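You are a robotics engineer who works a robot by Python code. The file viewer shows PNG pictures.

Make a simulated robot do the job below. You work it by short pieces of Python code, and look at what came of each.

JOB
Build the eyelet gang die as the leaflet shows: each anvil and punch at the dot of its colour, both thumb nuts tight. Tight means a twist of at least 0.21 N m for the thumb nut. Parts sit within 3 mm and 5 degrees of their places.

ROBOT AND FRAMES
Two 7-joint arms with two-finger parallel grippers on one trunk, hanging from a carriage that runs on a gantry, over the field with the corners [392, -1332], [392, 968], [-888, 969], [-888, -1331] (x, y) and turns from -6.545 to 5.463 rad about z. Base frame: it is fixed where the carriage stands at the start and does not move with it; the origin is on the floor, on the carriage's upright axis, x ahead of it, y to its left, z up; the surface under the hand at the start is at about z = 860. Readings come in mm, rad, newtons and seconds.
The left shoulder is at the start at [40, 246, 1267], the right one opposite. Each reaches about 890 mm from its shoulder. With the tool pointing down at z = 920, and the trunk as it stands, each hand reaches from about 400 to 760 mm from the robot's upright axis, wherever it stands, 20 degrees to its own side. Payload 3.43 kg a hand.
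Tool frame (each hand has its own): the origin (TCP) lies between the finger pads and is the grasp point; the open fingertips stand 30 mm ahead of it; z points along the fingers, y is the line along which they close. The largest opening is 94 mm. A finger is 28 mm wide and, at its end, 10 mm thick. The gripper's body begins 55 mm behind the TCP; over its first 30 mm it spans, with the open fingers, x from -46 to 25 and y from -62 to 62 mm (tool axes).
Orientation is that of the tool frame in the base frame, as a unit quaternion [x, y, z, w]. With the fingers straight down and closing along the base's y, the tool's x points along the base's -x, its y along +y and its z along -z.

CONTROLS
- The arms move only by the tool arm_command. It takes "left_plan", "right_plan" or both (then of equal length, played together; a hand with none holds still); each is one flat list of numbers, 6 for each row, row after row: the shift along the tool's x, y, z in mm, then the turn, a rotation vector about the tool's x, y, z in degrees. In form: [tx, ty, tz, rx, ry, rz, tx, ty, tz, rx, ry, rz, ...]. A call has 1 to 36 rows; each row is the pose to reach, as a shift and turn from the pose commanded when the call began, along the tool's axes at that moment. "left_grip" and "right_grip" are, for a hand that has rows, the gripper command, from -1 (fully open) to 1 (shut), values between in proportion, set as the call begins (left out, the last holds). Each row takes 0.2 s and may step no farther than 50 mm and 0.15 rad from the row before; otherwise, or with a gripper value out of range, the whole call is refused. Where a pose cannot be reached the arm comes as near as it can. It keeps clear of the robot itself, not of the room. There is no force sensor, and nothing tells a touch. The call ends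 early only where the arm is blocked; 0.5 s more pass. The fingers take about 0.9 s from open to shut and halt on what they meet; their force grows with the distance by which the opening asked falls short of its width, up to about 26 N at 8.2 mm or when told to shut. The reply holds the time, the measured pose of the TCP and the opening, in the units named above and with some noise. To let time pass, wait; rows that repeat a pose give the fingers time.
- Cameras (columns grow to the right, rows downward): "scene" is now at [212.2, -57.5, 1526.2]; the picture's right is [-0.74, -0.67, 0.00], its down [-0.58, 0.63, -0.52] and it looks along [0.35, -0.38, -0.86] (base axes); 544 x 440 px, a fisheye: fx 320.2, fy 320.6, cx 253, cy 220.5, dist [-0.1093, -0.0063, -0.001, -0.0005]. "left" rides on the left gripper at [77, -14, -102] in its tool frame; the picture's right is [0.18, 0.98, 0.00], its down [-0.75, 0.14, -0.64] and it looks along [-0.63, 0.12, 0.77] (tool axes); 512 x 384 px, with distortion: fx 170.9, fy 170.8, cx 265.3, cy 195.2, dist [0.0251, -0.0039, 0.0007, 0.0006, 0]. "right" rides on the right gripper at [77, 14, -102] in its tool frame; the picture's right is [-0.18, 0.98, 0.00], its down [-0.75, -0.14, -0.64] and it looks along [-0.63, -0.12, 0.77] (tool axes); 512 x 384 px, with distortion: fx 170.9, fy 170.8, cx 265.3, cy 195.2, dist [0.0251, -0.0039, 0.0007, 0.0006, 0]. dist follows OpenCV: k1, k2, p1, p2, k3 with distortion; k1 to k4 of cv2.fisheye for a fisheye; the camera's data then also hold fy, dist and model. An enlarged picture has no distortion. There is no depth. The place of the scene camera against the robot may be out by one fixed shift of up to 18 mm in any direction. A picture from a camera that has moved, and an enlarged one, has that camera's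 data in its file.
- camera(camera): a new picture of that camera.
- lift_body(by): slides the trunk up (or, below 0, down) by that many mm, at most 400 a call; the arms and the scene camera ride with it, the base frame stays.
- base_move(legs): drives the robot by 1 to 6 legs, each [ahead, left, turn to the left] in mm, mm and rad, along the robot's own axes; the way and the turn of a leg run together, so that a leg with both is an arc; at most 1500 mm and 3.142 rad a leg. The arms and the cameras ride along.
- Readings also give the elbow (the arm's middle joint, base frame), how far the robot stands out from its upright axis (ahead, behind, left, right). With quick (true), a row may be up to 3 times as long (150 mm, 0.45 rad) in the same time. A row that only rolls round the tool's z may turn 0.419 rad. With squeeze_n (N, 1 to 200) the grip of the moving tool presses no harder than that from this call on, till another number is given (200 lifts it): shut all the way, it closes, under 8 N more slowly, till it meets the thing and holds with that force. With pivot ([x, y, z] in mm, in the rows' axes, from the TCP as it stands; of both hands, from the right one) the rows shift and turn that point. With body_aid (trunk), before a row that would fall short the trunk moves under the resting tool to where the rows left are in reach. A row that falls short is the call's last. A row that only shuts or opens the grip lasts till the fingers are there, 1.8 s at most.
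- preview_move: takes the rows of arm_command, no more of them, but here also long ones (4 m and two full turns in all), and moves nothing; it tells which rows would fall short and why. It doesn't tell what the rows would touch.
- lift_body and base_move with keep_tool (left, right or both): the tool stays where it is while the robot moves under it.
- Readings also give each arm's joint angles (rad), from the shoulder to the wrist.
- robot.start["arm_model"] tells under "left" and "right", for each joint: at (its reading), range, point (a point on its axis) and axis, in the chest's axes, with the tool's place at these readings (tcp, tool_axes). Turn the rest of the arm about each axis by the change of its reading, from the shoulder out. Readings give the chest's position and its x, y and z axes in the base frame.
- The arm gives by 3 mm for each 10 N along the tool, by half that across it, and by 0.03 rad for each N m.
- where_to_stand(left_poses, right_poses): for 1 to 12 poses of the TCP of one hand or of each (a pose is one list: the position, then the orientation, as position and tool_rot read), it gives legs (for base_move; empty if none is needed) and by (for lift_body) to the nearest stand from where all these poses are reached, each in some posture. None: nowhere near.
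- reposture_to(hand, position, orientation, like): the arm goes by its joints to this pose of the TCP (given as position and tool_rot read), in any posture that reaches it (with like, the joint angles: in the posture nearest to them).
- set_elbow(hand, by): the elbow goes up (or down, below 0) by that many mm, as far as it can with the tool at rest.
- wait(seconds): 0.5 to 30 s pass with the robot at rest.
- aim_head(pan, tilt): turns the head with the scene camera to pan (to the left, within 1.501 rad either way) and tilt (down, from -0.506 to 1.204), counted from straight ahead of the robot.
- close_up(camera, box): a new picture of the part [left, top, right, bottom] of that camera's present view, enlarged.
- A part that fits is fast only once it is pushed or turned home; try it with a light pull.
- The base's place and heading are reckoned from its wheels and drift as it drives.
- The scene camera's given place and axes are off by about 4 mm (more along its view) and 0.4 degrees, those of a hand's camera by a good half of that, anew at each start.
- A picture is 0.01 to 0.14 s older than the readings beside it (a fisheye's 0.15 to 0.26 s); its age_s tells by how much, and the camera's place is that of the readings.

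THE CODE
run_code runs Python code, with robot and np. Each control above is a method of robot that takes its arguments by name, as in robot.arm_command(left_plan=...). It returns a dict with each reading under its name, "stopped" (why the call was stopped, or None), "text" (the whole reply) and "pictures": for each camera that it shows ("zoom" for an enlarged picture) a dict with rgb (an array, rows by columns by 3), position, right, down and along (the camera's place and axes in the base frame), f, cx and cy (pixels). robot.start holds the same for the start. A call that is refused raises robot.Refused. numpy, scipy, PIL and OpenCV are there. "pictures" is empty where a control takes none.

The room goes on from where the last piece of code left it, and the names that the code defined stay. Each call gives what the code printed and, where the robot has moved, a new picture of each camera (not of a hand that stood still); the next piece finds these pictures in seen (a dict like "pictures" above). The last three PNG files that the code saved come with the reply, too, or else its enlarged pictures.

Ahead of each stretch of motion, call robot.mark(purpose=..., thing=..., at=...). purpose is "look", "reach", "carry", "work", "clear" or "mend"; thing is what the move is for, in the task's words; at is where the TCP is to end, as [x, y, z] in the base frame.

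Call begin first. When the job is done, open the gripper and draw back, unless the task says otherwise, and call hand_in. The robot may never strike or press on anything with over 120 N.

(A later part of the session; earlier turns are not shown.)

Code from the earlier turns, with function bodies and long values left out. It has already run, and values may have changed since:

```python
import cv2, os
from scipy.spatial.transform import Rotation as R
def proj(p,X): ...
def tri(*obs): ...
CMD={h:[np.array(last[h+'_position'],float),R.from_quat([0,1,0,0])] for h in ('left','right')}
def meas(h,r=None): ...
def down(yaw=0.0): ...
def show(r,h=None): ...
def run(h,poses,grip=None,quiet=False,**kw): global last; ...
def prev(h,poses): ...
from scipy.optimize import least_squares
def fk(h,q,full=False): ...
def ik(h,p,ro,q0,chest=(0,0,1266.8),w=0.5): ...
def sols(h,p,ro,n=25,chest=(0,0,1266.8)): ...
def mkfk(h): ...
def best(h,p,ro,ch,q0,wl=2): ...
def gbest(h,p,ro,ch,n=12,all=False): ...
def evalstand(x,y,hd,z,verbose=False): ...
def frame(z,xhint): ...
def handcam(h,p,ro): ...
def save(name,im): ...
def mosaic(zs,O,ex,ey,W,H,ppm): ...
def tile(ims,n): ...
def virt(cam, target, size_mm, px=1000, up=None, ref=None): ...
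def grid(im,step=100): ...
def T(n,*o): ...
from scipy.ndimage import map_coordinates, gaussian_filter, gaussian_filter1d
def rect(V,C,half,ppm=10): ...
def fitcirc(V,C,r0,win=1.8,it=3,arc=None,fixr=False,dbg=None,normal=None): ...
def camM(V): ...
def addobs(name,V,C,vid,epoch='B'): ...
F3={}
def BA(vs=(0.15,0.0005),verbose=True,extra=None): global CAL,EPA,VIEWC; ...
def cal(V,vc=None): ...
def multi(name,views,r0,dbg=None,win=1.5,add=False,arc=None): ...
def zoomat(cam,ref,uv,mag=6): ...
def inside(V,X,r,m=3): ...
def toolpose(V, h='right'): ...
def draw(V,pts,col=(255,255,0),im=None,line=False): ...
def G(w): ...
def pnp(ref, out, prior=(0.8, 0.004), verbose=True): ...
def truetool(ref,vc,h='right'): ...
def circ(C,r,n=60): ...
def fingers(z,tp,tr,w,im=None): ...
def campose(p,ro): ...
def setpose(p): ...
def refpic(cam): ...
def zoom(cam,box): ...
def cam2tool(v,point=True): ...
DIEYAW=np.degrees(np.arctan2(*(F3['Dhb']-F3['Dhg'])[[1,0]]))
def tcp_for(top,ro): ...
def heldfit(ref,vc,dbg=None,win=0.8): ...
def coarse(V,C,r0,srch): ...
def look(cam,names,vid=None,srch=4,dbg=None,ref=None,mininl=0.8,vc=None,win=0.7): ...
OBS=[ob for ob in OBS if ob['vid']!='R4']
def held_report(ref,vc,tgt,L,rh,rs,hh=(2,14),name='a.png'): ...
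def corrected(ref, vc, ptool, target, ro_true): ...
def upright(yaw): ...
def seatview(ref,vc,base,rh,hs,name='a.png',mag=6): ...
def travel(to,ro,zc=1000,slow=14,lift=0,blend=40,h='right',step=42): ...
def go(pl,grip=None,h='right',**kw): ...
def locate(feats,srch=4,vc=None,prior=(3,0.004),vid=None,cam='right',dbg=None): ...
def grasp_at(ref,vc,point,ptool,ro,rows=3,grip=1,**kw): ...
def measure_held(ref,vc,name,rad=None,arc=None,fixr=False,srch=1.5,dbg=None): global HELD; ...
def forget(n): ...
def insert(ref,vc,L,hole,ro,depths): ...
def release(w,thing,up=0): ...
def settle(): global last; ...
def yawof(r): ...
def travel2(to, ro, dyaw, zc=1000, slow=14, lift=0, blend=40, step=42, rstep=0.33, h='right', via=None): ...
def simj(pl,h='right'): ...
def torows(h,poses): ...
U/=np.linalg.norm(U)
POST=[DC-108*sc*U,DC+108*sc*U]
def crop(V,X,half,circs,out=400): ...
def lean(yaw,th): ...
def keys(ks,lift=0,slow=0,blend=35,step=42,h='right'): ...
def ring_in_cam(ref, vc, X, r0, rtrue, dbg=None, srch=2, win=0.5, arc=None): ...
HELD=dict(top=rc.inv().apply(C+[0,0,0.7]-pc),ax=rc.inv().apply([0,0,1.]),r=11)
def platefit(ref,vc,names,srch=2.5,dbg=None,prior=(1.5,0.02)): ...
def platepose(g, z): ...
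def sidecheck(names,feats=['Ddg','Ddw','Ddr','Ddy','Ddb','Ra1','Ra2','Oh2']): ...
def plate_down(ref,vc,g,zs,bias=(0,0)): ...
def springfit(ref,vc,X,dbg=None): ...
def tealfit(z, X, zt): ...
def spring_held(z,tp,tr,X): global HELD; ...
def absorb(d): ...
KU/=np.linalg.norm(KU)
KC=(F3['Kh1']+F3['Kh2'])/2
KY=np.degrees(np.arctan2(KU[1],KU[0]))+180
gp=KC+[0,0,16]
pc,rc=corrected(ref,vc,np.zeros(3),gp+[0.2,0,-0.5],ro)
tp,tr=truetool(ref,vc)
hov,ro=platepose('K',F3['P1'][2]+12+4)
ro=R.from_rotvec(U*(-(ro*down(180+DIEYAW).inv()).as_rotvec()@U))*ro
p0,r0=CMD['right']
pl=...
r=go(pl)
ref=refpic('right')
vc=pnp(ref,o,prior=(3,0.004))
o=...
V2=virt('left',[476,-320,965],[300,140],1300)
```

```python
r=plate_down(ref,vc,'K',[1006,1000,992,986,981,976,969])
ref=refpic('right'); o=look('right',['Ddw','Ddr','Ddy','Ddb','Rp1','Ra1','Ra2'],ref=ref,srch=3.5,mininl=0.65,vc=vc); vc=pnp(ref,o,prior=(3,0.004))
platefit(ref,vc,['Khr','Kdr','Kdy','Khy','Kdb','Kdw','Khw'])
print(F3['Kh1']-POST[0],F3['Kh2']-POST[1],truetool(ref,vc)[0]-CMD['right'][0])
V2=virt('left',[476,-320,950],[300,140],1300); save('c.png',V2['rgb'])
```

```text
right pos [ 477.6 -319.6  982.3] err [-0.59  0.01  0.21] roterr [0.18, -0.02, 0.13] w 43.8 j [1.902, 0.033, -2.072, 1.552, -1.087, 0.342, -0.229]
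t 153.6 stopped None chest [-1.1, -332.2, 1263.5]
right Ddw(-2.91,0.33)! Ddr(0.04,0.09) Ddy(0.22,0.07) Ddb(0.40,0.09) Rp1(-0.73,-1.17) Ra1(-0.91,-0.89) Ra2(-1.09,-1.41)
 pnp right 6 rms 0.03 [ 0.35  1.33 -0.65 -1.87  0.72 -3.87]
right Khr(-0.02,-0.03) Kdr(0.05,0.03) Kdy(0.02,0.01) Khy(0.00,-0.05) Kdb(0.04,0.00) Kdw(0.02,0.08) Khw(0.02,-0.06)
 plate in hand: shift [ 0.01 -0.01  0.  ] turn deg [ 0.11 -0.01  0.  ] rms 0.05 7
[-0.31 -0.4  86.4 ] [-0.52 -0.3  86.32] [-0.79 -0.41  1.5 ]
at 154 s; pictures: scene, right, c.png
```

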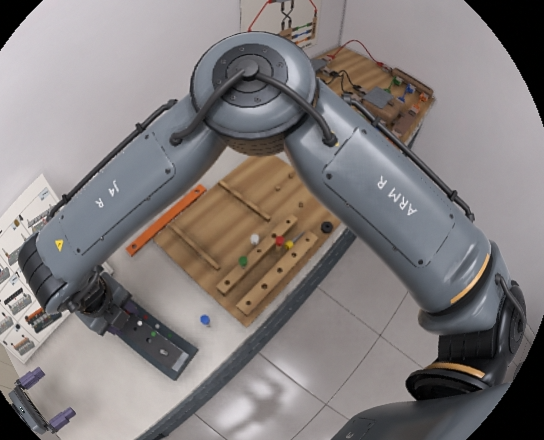

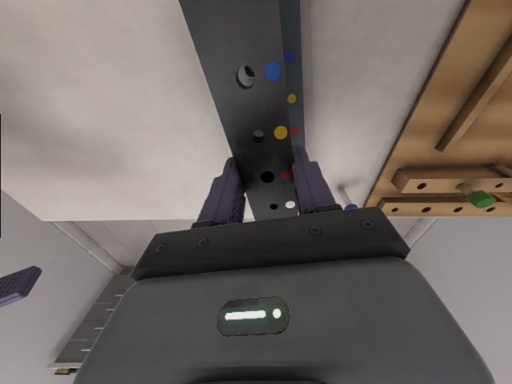

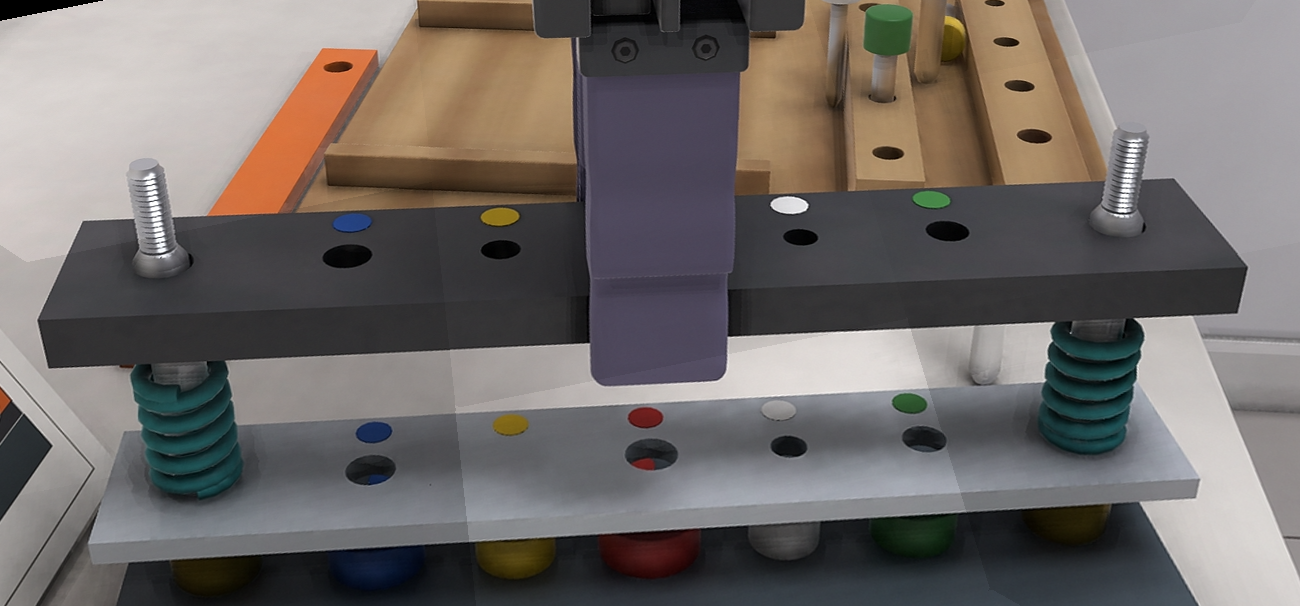

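```python
r=plate_down(ref,vc,'K',[961,954,950.5])
ref=refpic('right'); o=look('right',['Ddr','Ddy','Ddb','Rp1','Ra1','Ra2'],ref=ref,srch=3,mininl=0.65,vc=vc); vc=pnp(ref,o,prior=(3,0.004))
platefit(ref,vc,['Khr','Kdr','Kdy','Khy','Kdb','Kdw','Khw'])
print(F3['Kh1']-POST[0],F3['Kh2']-POST[1],truetool(ref,vc)[0]-CMD['right'][0])
V2=virt('left',[476,-320,940],[300,140],1300); save('c.png',V2['rgb'])
```

```text
right pos [ 478.1 -318.7  968.5] err [-0.49  0.54  3.82] roterr [0.12, 0.12, 0.17] w 43.8 j [1.874, 0.023, -2.084, 1.534, -1.075, 0.325, -0.234]
t 154.4 stopped None chest [-1.0, -332.5, 1263.8]
right Ddr(1.09,-0.07) Ddy(0.51,-0.22) Ddb(-0.01,-0.31) Rp1(2.18,3.02) Ra1(3.18,3.07) Ra2(3.00,3.72)
 pnp right 6 rms 0.04 [-0.24  2.98 -3.07 -3.06  1.04 -4.79]
right Khr(-0.06,-0.03) Kdr(-0.01,0.03) Kdy(-0.02,0.01) Khy(-0.04,-0.04) Kdb(0.02,0.00) Kdw(-0.02,0.07) Khw(-0.01,-0.07)
 plate in hand: shift [-0.01 -0.01 -0.03] turn deg [0.08 0.02 0.  ] rms 0.05 7
[ 0.26  0.49 72.06] [ 0.04  0.64 71.91] [-0.61  0.16  4.5 ]
at 154 s; pictures: scene, right, c.png
```

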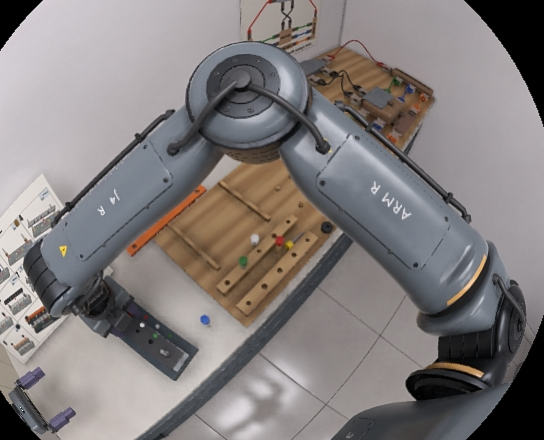

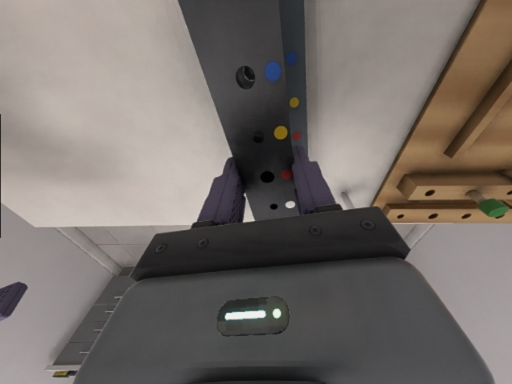

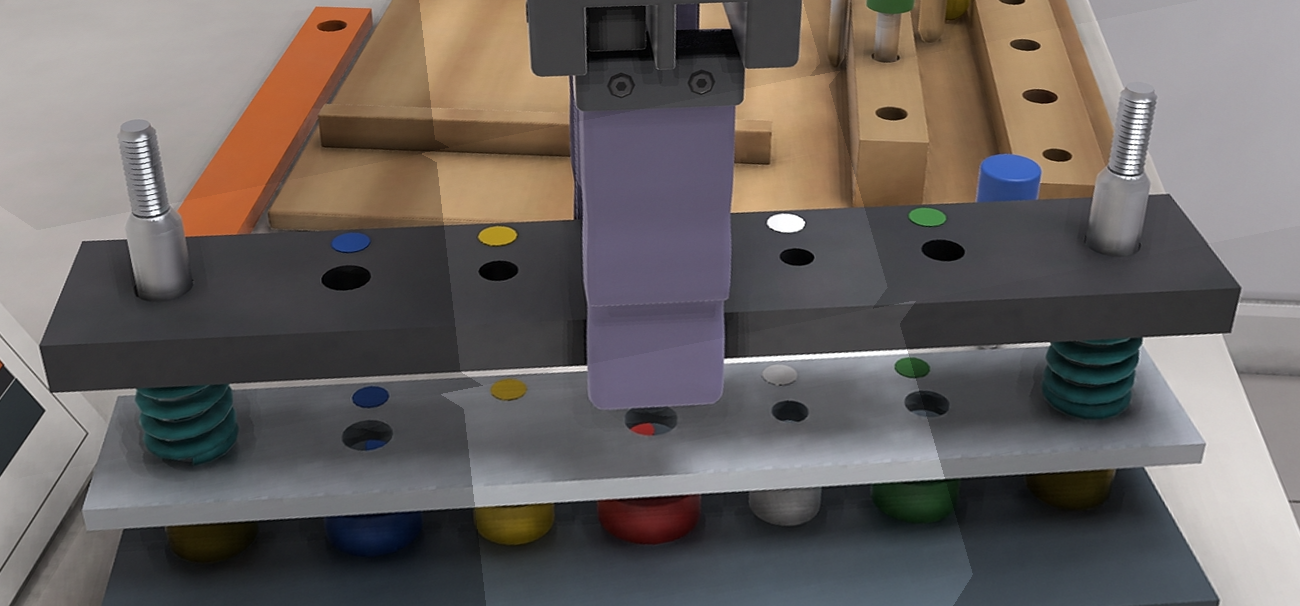

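```python
r=release(58,'black plate'); print(r['right_width'])
print({n:F3[n] for n in F3 if n.startswith('pu_')})
PZ=18.5
ro=down(180); gp=F3['pu_b']+[0,0,PZ]
p0,r0=CMD['right']
robot.mark(purpose='reach',thing='blue punch',at=gp.tolist())
r=go(keys([(np.r_[p0[:2],1020],r0),(np.r_[gp[:2],1010],ro),(gp+[0,0,20],ro)],slow=8,blend=26))
ref,vc=locate(['Ddg','Ddw','Ddr','Rp1','Ra1','Ra2','Rp3'])
dbg=[]; o=look('right',['pu_b'],ref=ref,vc=vc,dbg=dbg,srch=3); save('b.png',dbg[0])
```

```text
57.9
{'pu_g': array([ 407.88, -581.61,  928.12]), 'pu_w': array([ 424.28, -635.29,  928.14]), 'pu_r': array([ 382.76, -667.36,  928.41]), 'pu_b': array([ 378.68, -440.27,  920.08])}
right pos [ 379.2 -439.8  958.6] err [0.52 0.47 0.02] roterr [-0.11, -0.34, 0.0] w 57.9 j [1.909, 0.414, -2.101, 2.112, -1.086, 0.068, 0.058]
t 157.7 stopped None chest [-0.5, -332.9, 1263.0]
Rp3 not in view
right Ddg(-0.60,-0.34) Ddw(-0.72,-0.27) Ddr(-0.83,-0.46) Rp1(-0.67,-0.05) Ra1(-0.79,-0.06) Ra2(-0.80,-0.04)
 pnp right 6 rms 0.05 [-0.05 -0.09 -0.53  1.77 -0.7  -1.09]
 tool [ 379.29 -440.24  958.79] dev [0.6  0.03 0.21] tilt [ 0.05 -0.11  0.02]
right pu_b(0.33,-0.07)
at 158 s; pictures: scene, right, b.png
```

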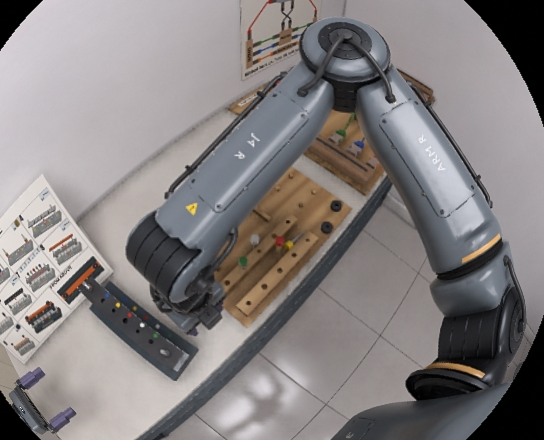

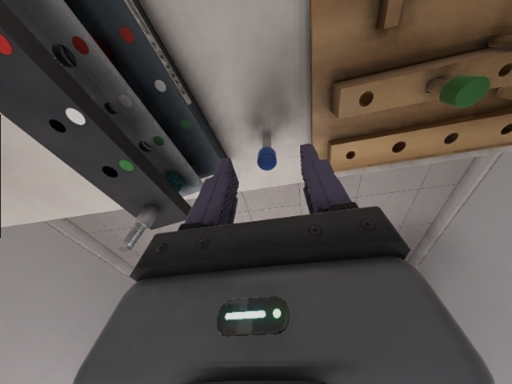

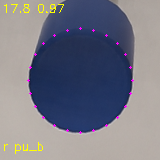

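```python
KN=[n for n in F3 if n[0]=='K']
K0={n:F3[n].copy() for n in KN}
for n in KN: F3[n]=F3[n]+[0,0,-1.5]
sref,svc=locate(['Oh1','Oh2','Rp5','Ra5','Ra4','Ra1','P1','P2','Ddb','Ddy','Ddr','Ddw'],cam='scene',prior=(2,0.002),srch=3)
dbg=[]
os_=look('scene',['Khg','Khw','Khr','Khy','Khb','Kdg','Kdw','Kdr','Kdy','Kdb'],ref=sref,vc=svc,srch=2.5,dbg=dbg)
or_=look('right',['Khg','Khw','Kdg','Kdw'],ref=ref,vc=vc,srch=3,dbg=dbg)
def rigidfit(names,outs,centre):
    X=[];O=[];D=[]
    for o in outs:
        for n,(C,r_,inl,z,ok) in o.items():
            if ok: X.append(F3[n]); O.append(z['position']); d=C-z['position']; D.append(d/np.linalg.norm(d))
    X,O,D=map(np.array,(X,O,D)); mv=lambda v,X:R.from_rotvec(v[3:]/1000).apply(X-centre)+centre+v[:3]
    def geo(v):
        L=mv(v,X)-O; return L-D*(L*D).sum(1)[:,None]
    so=least_squares(lambda v:np.r_[geo(v).ravel()/0.07,v[:3]/3,v[3:]/6],np.zeros(6),loss='soft_l1',f_scale=2)
    print('rigid',so.x,'rms %.2f'%np.sqrt((geo(so.x)**2).sum(1).mean()),len(X))
    for n in names: F3[n]=mv(so.x,F3[n])
rigidfit(KN,[os_,or_],F3['Khr'].copy())
print(F3['Kh1']-POST[0],F3['Kh2']-POST[1],F3['Kdr']-F3['Khr']); save('b.png',tile(dbg,7))
```

```text
scene Oh1(1.38,1.70)! Oh2(1.67,-0.85)! Rp5(-0.11,1.10) Ra5(-0.08,1.07) Ra4(-0.02,1.10) Ra1(0.00,1.13) P1(0.61,0.99)! P2(0.70,0.97)! Ddb(0.35,1.01) Ddy(0.33,1.01) Ddr(0.32,0.99) Ddw(0.30,1.01)
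 pnp scene 8 rms 0.04 [ 0.49 -0.37  0.42  0.38  0.2  -0.93]
scene Khg(0.70,0.12) Khw(0.74,0.08) Khr(0.84,0.11) Khy(0.89,0.13) Khb(0.97,0.12) Kdg(0.68,0.19) Kdw(0.79,0.20) Kdr(0.85,0.19) Kdy(0.95,0.19) Kdb(1.06,0.16)
right Khg(-0.43,1.71) Khw(0.04,1.68) Kdg(-0.45,1.64) Kdw(0.11,1.63)
rigid [ 0.2  -0.02  1.39 -6.09 -0.07 -0.48] rms 0.05 14
[ 0.45  0.51 72.06] [ 0.25  0.57 71.7 ] [  2.68 -15.3    0.3 ]
at 158 s; pictures: b.png
```

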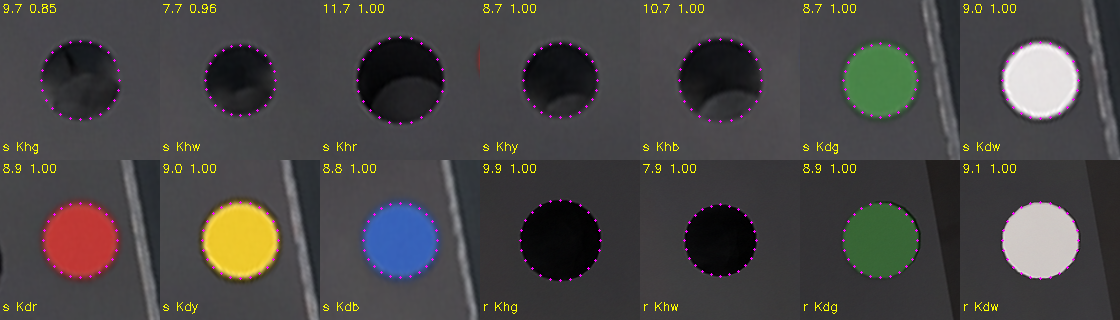

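```python
F3['pu_b']=o['pu_b'][0].copy()
pc,rc=corrected(ref,vc,np.array([0,0.1,PZ]),F3['pu_b'],ro)
r=run('right',[(pc+[0,0,h],rc) for h in (12,4,0.5,0)],grip=G(32),quiet=True)
ref,vc=locate(['Ddg','Ddw','Rp1','Ra1','Ra2','Kdg','Khg'],vc=vc,srch=3); tp,tr=truetool(ref,vc); print(tr.inv().apply(F3['pu_b']-tp))
r=grasp_at(ref,vc,F3['pu_b'],[0,0.1,PZ+0.3],ro,rows=5)
ref,vc=locate(['Ddg','Ddw','Rp1','Ra1','Ra2','Kdg','Khg'],vc=vc,srch=2.5)
dbg=[]; z,C=measure_held(ref,vc,'pu_b',rad=8.8,dbg=dbg); save('b.png',dbg[0])
def punch_report(ref,vc,tgt,rs,name='a.png'):
    tp,tr=truetool(ref,vc); top=tp+tr.apply(HELD['top']); ax=tr.apply(HELD['ax']); tip=top-60*ax
    print(' dev',tp-CMD['right'][0],'axis',ax[:2]*57.3,'top err',top-tgt,'tip err',tip-tgt)
    z=cal(zoomat('right',ref,proj(cal(ref,vc),top-ax*25),4.5),vc)
    im=draw(z,circ(top-ax*0.5,9),line=True,col=(0,255,255)); im=draw(z,circ(top-ax*13.5,9),im=im,line=True,col=(0,255,255))
    im=draw(z,circ(tgt,rs+0.4),im=im,line=True); im=draw(z,circ(tip+ax*2.5,rs),im=im,line=True,col=(255,0,255))
    save(name,cv2.resize(np.hstack([z['rgb'],im]),None,fx=1.6,fy=1.6,interpolation=cv2.INTER_CUBIC)); return tip-tgt
err=punch_report(ref,vc,F3['pu_b']-[0,0,60],5)
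```

```text
right Ddg(0.81,-1.05) Ddw(0.36,-1.12) Rp1(0.65,0.95) Ra1(1.14,0.96) Ra2(0.99,1.37) Kdg(1.33,-2.19) Khg(1.40,-2.54)
 pnp right 7 rms 0.03 [ 0.26  1.26 -1.75  2.17 -1.06 -3.22]
 tool [ 378.77 -440.45  940.34] dev [ 0.35 -0.18  1.98] tilt [ 0.14 -0.15  0.1 ]
[ 0.24 -0.08 20.27]
right pos [ 378.8 -439.8  937. ] err [0.14 0.26 0.1 ] roterr [-0.32, -0.04, 0.1] w 16.8 j [1.876, 0.391, -2.136, 2.086, -1.058, 0.04, 0.047]
t 159.8 stopped None chest [-0.5, -332.9, 1262.5]
right Ddg(0.30,0.93) Ddw(0.44,1.11) Rp1(0.21,0.24) Ra1(0.39,0.54) Ra2(0.51,0.81) Kdg(-0.41,1.40) Khg(-0.48,1.70)
 pnp right 7 rms 0.03 [-0.18  0.44 -1.39 -2.42  3.87 -0.53]
 tool [ 378.92 -440.42  938.43] dev [ 0.26 -0.35  1.54] tilt [-0.12  0.16  0.17]
 held [ 0.14  0.24 18.36] moved [-0.06 -0.4   0.  ] r 8.80 inl 0.65
 dev [ 0.26 -0.35  1.54] axis [0. 0.] top err [-0.06 -0.4  60.  ] tip err [-0.06 -0.4   0.  ]
at 160 s; pictures: scene, right, b.png, a.png
```

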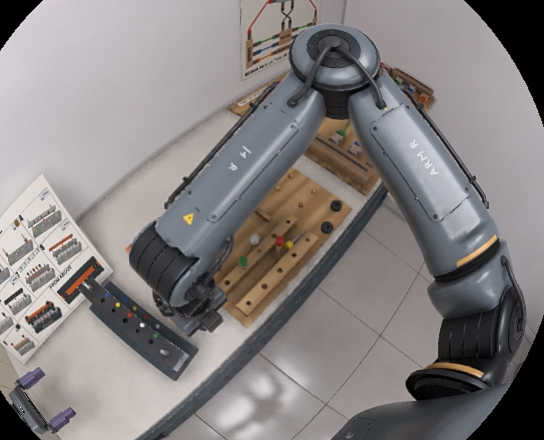

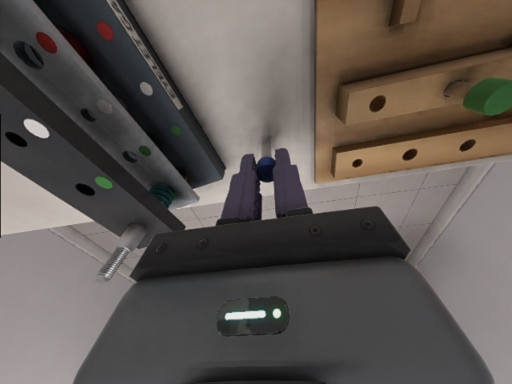

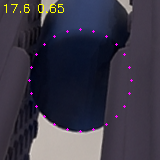

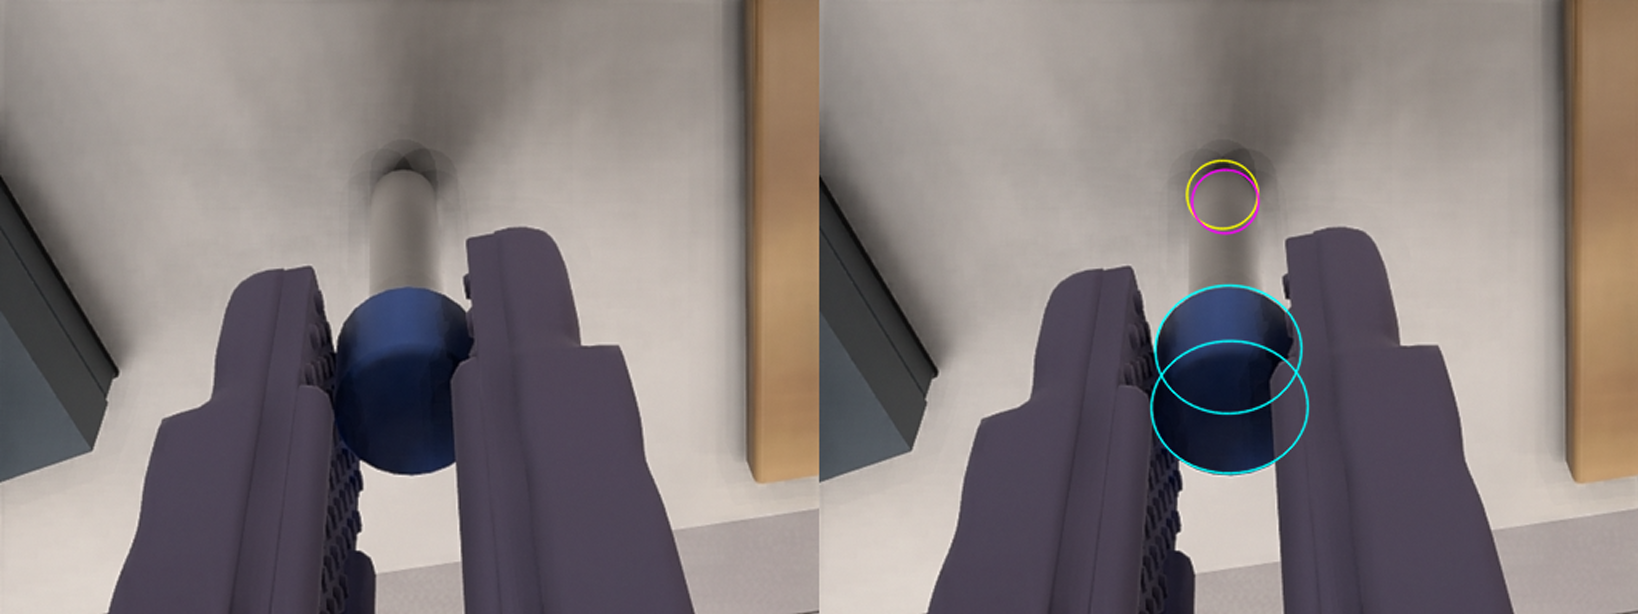

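```python
def punch_hover(c,name,via=None,lift=0):
    ro=upright(180+DIEYAW); hov=tcp_for(F3['Kh'+c]+[0,0,60+2.5],ro); p0,r0=CMD['right']
    robot.mark(purpose='carry',thing=name,at=(hov-[0,0,48.5]).tolist())
    ks=[(np.r_[p0[:2],max(1030,p0[2]+lift+5)],r0)]+(via or [])+[(hov+[-6,-45,20],ro),(hov+[0,0,18],ro),(hov,ro)]
    return go(keys(ks,slow=5,blend=26,lift=lift)),ro
def side_punch(ref,vc,c,rs,feats,name='c.png'):
    tp,tr=truetool(ref,vc); top=tp+tr.apply(HELD['top']); ax=tr.apply(HELD['ax'])
    lref,lvc=locate(feats,cam='left',srch=3)
    V=cal(virt('left',F3['Kh'+c]+[0,0,24],[60,70],660,ref=lref),lvc); im=V['rgb'].copy()
    w=np.cross(ax,V['along']); w/=np.linalg.norm(w); res=[]
    g=cv2.GaussianBlur(V['rgb'].astype(np.float32),(0,0),1.2)
    for h in (54,46,38,30,22):
        X=top-ax*h; ss=np.arange(-rs-2.5,rs+2.5,0.05); prof=0
        for dh in (-2,-1,0,1,2):
            uv=proj(V,X+ax*dh+w*ss[:,None]); prof=prof+np.stack([map_coordinates(g[...,k],[uv[:,1],uv[:,0]],order=1) for k in range(3)],1)
        gr=np.linalg.norm(np.gradient(prof,axis=0),axis=1); k=int(round(2*rs/0.05)); sc=np.sqrt(gr[:-k])+np.sqrt(gr[k:]); i=sc.argmax()
        res.append(ss[i]+rs)
    print(' side view: shaft offset along',w,'at 6..38 mm above tip',np.round(res,2))
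    for sg in (-1,1): im=draw(V,[top-ax*14+sg*rs*w,top-ax*58+sg*rs*w],im=im,line=True,col=(255,0,255))
    im=draw(V,circ(F3['Kh'+c],rs+0.4),im=im,line=True)
    save(name,np.hstack([V['rgb'],im])); return w,np.array(res)
r,ro=punch_hover('b','blue punch'); forget('pu_b')
ref,vc=locate(['Kdb','Kdy','Kdr','Khy','Khr','P2','Oh1','Rp1','Ra1'])
err=punch_report(ref,vc,F3['Khb'],5)
w,res=side_punch(ref,vc,'b',5,['Kdg','Kdw','Kdr','Kdy','Khg','Khw','Khr','Khy','Ra1'])
```

```text
right pos [ 543.4 -307.7 1034.3] err [-0.16 -0.37  0.13] roterr [-0.03, -0.3, -0.17] w 16.8 j [1.957, -0.093, -2.121, 1.223, -1.147, 0.555, -0.424]
t 162.3 stopped None chest [-0.7, -332.1, 1263.4]
right Kdb(0.93,-0.43) Kdy(4.05,-3.27)! Kdr(-3.94,-0.50)! Khy(2.36,1.65)! Khr(1.00,-1.00)! P2(0.69,-0.59) Oh1(0.28,-0.00) Rp1(0.96,-0.17) Ra1(-1.80,3.17)!
 pnp right 4 rms 0.07 [-0.32  1.27 -0.51  1.38 -1.26 -0.18]
 tool [ 543.06 -306.84 1035.27] dev [-0.5   0.49  1.1 ] tilt [ 0.06 -0.08 -0.04]
 dev [-0.5   0.49  1.1 ] axis [-0.08 -0.06] top err [-0.47  0.51 63.6 ] tip err [-0.39  0.57  3.6 ]
left Kdg(-0.66,2.37) Kdw(-0.76,2.27) Kdr(-0.93,1.93) Kdy(-0.98,1.94) Khg(-0.61,2.17) Khw(-0.78,1.97) Khr(-0.87,1.85) Khy(-0.98,1.79) Ra1(0.07,2.54)
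 pnp left 9 rms 0.05 [-1.37 -1.44 -0.38 -0.7   2.73  0.13]
 side view: shaft offset along [0.96 0.29 0.  ] at 6..38 mm above tip [-0.15 -0.15 -0.3  -0.05 -0.  ]
at 162 s; pictures: scene, right, a.png, c.png
```

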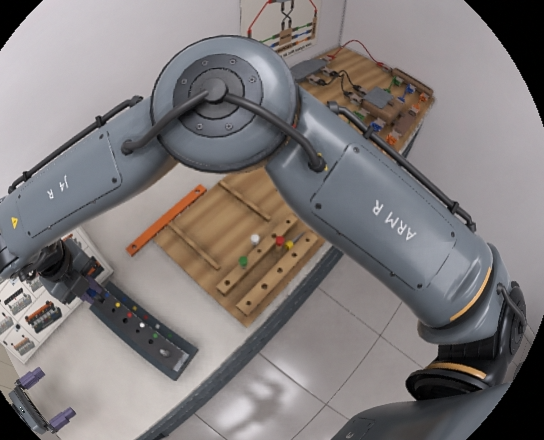

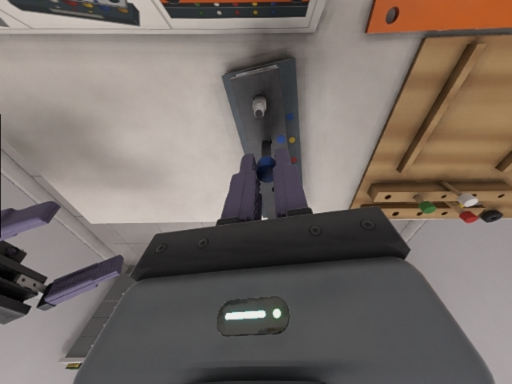

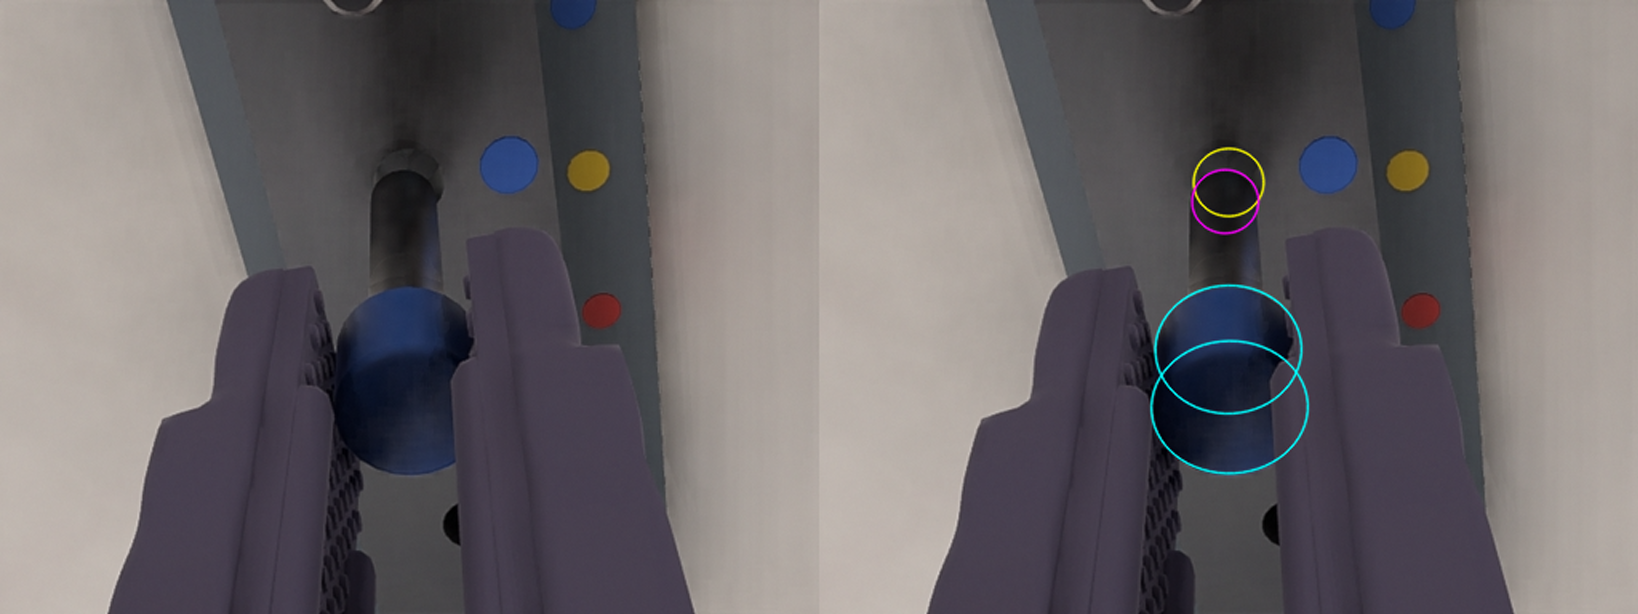

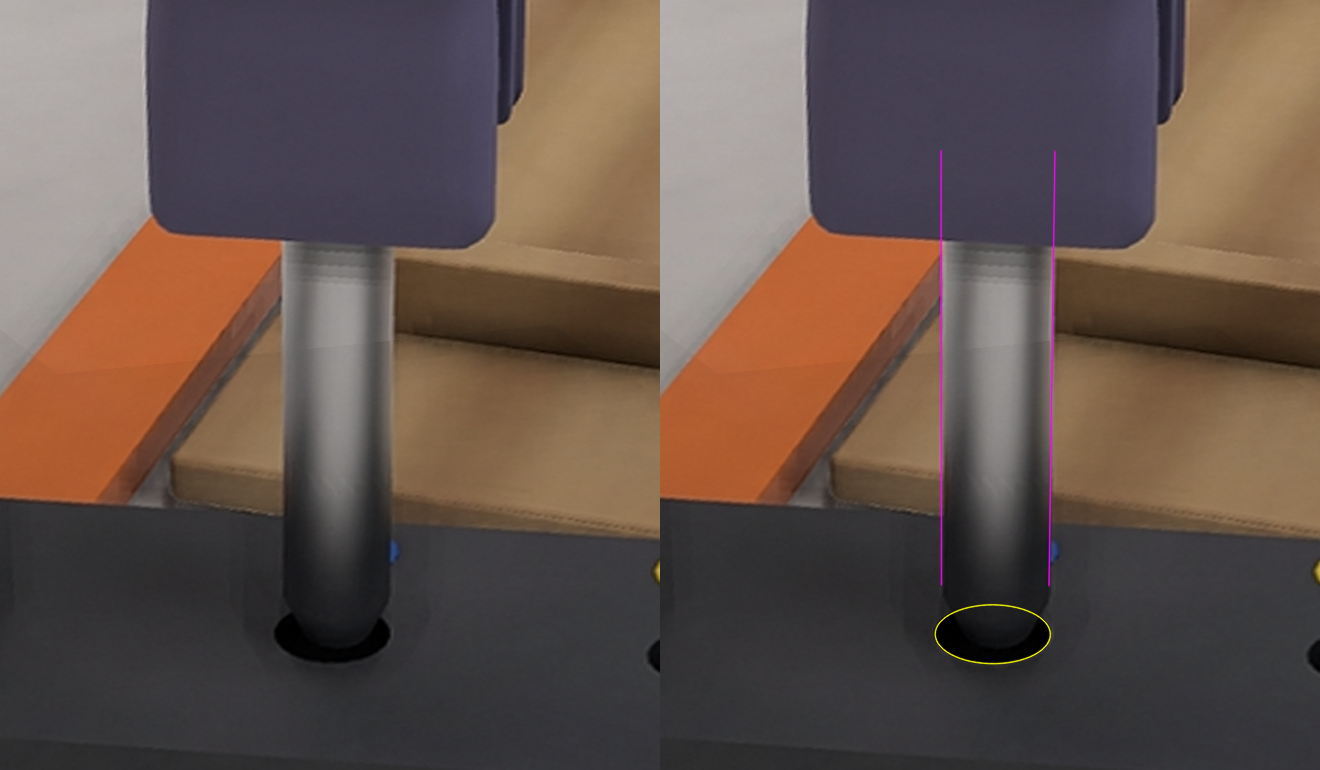

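```python
def punch_in(ref,vc,c,ro,bias=(0,0),end=46.3):
    return insert(ref,vc,60,F3['Kh'+c]+np.r_[bias,0],ro,(-1.5,2,7,16,28,38,43,end))
r=punch_in(ref,vc,'b',ro,(0.1,0))
ref,vc=locate(['Kdb','Kdy','P2','Oh1','Rp1','Ddb','Khy'],vc=vc)
err=punch_report(ref,vc,F3['Khb'],5)
V2=virt('left',[540,-308,945],[140,120],700); save('c.png',V2['rgb'])
```

```text
right pos [ 543.8 -309.   986.9] err [-0.36 -1.18  2.63] roterr [0.25, -0.24, -0.21] w 16.8 j [1.868, -0.096, -2.147, 1.208, -1.098, 0.485, -0.414]
t 164.1 stopped None chest [-0.5, -331.9, 1263.6]
Oh1 not in view
right Kdb(2.42,-0.64)! Kdy(-1.79,-0.94)! P2(-0.20,0.52) Rp1(1.17,1.84) Ddb(0.07,0.90) Khy(0.50,0.57)!
 pnp right 3 rms 0.01 [-0.08  0.96 -0.63 -0.17  0.88  2.33]
 tool [ 543.81 -307.85  985.39] dev [-0.34 -0.03  1.12] tilt [-0.12  0.01 -0.07]
 dev [-0.34 -0.03  1.12] axis [0.09 0.19] top err [ 0.23 -0.58 13.72] tip err [  0.13  -0.77 -46.28]
at 164 s; pictures: scene, right, a.png, c.png
```

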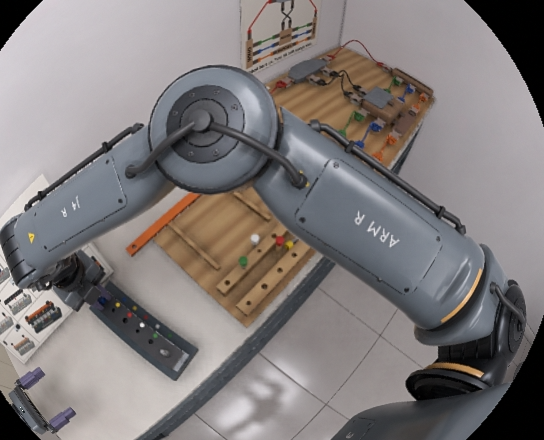

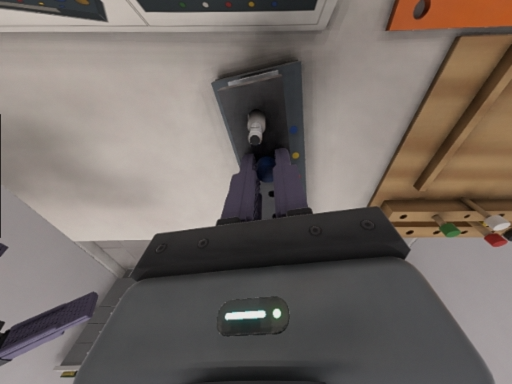

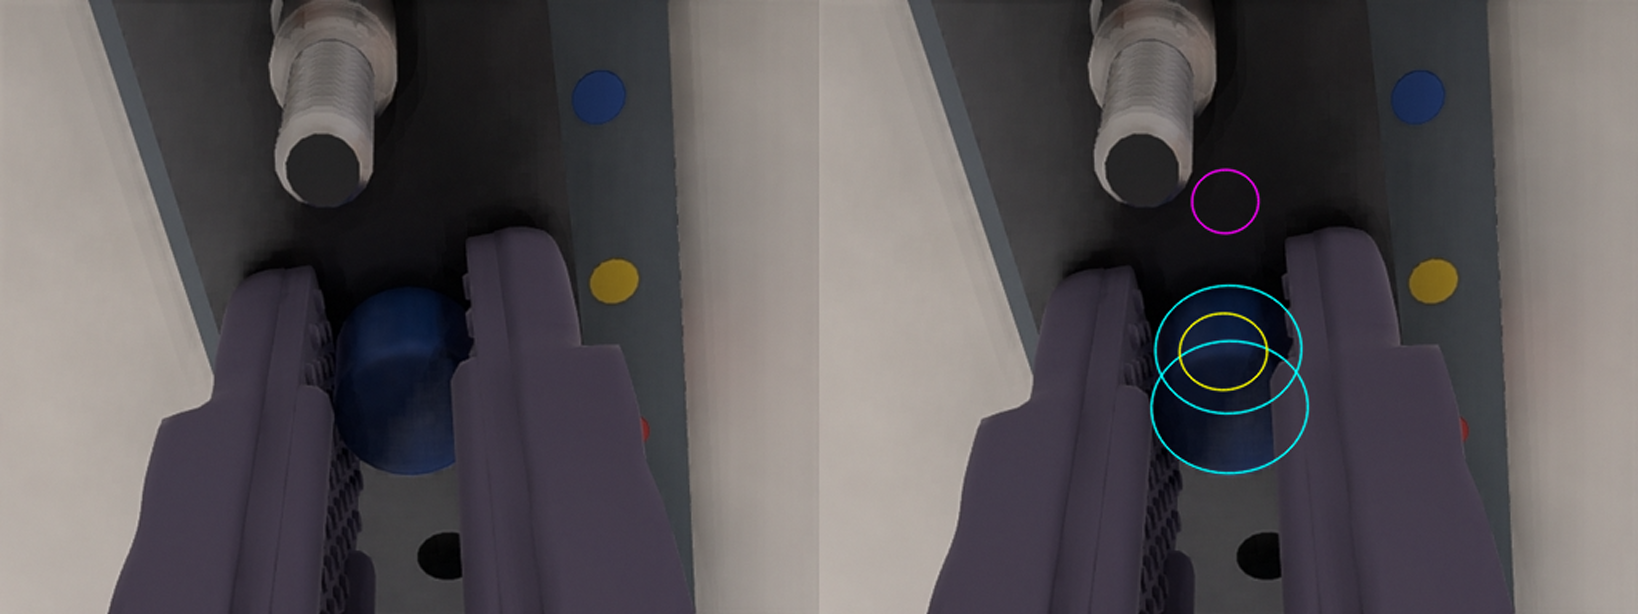

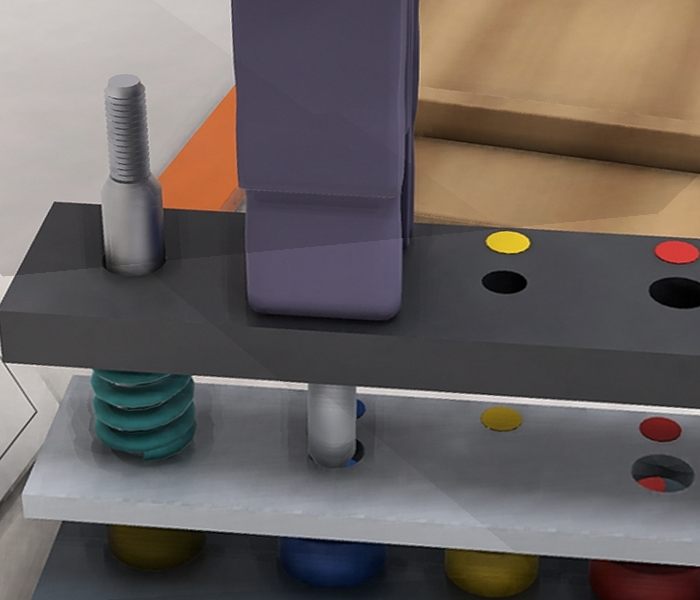

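```python
def to_punch(n,name,feats,via,ro=None):
    ro=ro or down(180); gp=F3[n]+[0,0,PZ]; p0,r0=CMD['right']
    robot.mark(purpose='reach',thing=name,at=gp.tolist())
    r=go(keys([(np.r_[p0[:2],1032],r0)]+via+[(np.r_[gp[:2],995],ro),(gp+[0,0,19],ro)],slow=8,blend=24))
    ref,vc=locate(feats); dbg=[]; o=look('right',[n],ref=ref,vc=vc,dbg=dbg,srch=3,mininl=0.6); save('b.png',dbg[0])
    return ref,vc,o[n]
def take_punch(ref,vc,n,C,feats,rs,ro=None):
    ro=ro or down(180); F3[n]=C.copy()
    pc,rc=corrected(ref,vc,np.array([0,0.1,PZ]),C,ro)
    r=run('right',[(pc+[0,0,h],rc) for h in (11,4,0.5,0)],quiet=True)
    ref,vc=locate(feats,vc=vc,srch=3); tp,tr=truetool(ref,vc); e=tr.inv().apply(C-tp); print(e)
    assert np.linalg.norm(e-[0,0,PZ])<3.5
    r=grasp_at(ref,vc,C,[0,0.1,PZ+0.5],ro,rows=5)
    ref,vc=locate(feats,vc=vc,srch=2.5)
    dbg=[]; z,C2=measure_held(ref,vc,n,rad=8.8,dbg=dbg,fixr=True); save('b.png',dbg[0])
    punch_report(ref,vc,C-[0,0,60],rs); return ref,vc
r=release(33,'blue punch'); print(r['right_width'])
ref,vc,og=to_punch('pu_g','green punch',['Rp1','Rp3','Rp4','Ra1','Ra2','Ra3','Ra4'],[([515,-385,1030],down(188))])
```

```text
31.6
right pos [ 408.2 -582.7  964.8] err [ 0.32 -1.09 -0.82] roterr [0.34, -0.11, -0.11] w 33.0 j [1.997, 0.798, -2.244, 2.103, -1.114, 0.079, -0.351]
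t 168.1 stopped None chest [-0.3, -333.0, 1266.4]
right Rp1(-1.33,0.88) Rp3(-1.49,-0.08) Rp4(-1.59,-0.65) Ra1(-3.95,-1.24)! Ra2(-1.72,0.39) Ra3(-1.94,-0.19)! Ra4(-2.00,-0.54)!
 pnp right 4 rms 0.03 [ 0.29 -2.03  0.68 -2.39 -0.37 -1.51]
 tool [ 408.7  -582.    963.97] dev [ 0.82 -0.39 -1.65] tilt [0.1  0.12 0.05]
right pu_g(0.25,0.13)
at 168 s; pictures: scene, right, b.png
```

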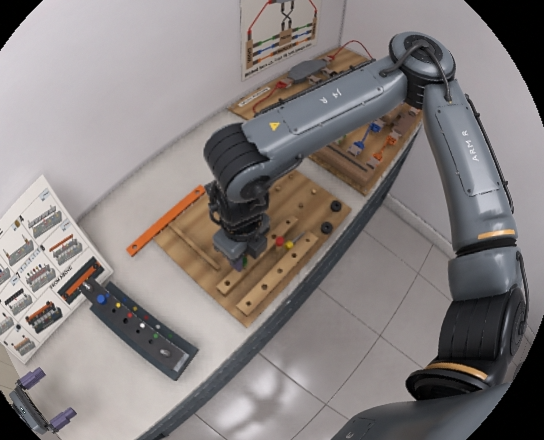

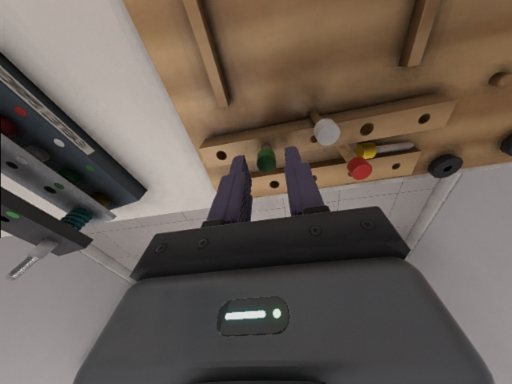

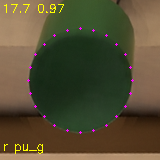

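```python
ref,vc=take_punch(ref,vc,'pu_g',og[0],['Rp1','Rp3','Rp4','Rp5','Ra2','Ra5'],4.5)
r,ro=punch_hover('g','green punch',lift=30); forget('pu_g')
ref,vc=locate(['Kdg','Kdw','Kdr','Kdy','Khw','Khr','Khy','Ddw','Ddr','Rp1','Ra1'])
err=punch_report(ref,vc,F3['Khg'],4.5)
w,res=side_punch(ref,vc,'g',4.5,['Kdw','Kdr','Kdy','Khw','Khr','Khy','Ra1','P2','P1'])
```

```text
right Rp1(1.19,-1.35) Rp3(1.06,0.46) Rp4(1.00,1.21) Rp5(1.06,1.97) Ra2(2.13,-0.45) Ra5(1.63,1.63)
 pnp right 6 rms 0.06 [ 0.56 -0.43 -1.63 -2.75 -2.78 -3.18]
 tool [ 408.35 -581.38  949.45] dev [ 1.04 -0.39  1.18] tilt [0.26 0.11 0.04]
[-0.23  0.16 21.33]
right pos [ 408.2 -581.1  948. ] err [ 1.11 -0.11  2.07] roterr [0.03, -0.12, -0.08] w 16.4 j [1.906, 0.81, -2.183, 2.087, -1.143, 0.017, -0.361]
t 170.2 stopped None chest [-1.2, -334.2, 1265.0]
right Rp1(-0.16,-0.24) Rp3(0.05,-0.74)! Rp4(0.06,-0.69) Rp5(0.30,-0.51) Ra2(-0.52,-0.57)! Ra5(-0.23,-0.87)
 pnp right 4 rms 0.05 [-0.31  0.53 -0.72  3.8  -0.98 -1.47]
 tool [ 407.6  -580.64  946.53] dev [0.51 0.35 0.6 ] tilt [ 0.05 -0.23  0.03]
 held [ 0.47  0.09 18.42] moved [0.05 0.69 0.  ] r 8.80 inl 0.62
 dev [0.51 0.35 0.6 ] axis [-0.  0.] top err [ 0.05  0.69 60.  ] tip err [0.05 0.69 0.  ]
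right pos [ 409.8 -331.6 1034.2] err [ 0.44 -0.36 -0.25] roterr [-0.4, 0.09, -0.06] w 16.4 j [1.967, 0.15, -1.897, 1.841, -1.22, 0.304, -0.07]
t 173.0 stopped None chest [-1.4, -332.4, 1261.9]
Kdy not in view
Khy not in view
right Kdg(-0.65,0.75) Kdw(-0.94,0.68) Kdr(-1.10,0.54) Khw(-0.99,0.44) Khr(-1.07,0.41) Ddw(-0.77,1.00) Ddr(-0.90,0.86) Rp1(-0.67,2.28) Ra1(-0.09,2.57)
 pnp right 9 rms 0.06 [-0.13 -0.8  -1.81 -3.32  3.62  1.06]
 tool [ 410.79 -331.58 1035.6 ] dev [ 1.43 -0.34  1.15] tilt [-0.2   0.19  0.09]
 dev [ 1.43 -0.34  1.15] axis [0.19 0.2 ] top err [ 1.37 -0.4  63.64] tip err [ 1.16 -0.61  3.65]
left Kdw(-0.81,2.53) Kdr(-0.98,2.19) Kdy(-1.12,2.24) Khw(-0.87,2.20) Khr(-0.96,2.10) Khy(-1.13,2.11) Ra1(-0.08,2.79) P2(-0.96,1.10) P1(-0.76,1.37)!
 pnp left 8 rms 0.12 [-1.49 -2.   -0.26 -1.48  3.87 -1.2 ]
 side view: shaft offset along [ 0.99 -0.12 -0.  ] at 6..38 mm above tip [-0.05 -0.05 -0.   -0.05 -0.1 ]
at 173 s; pictures: scene, right, b.png, a.png, c.png
```

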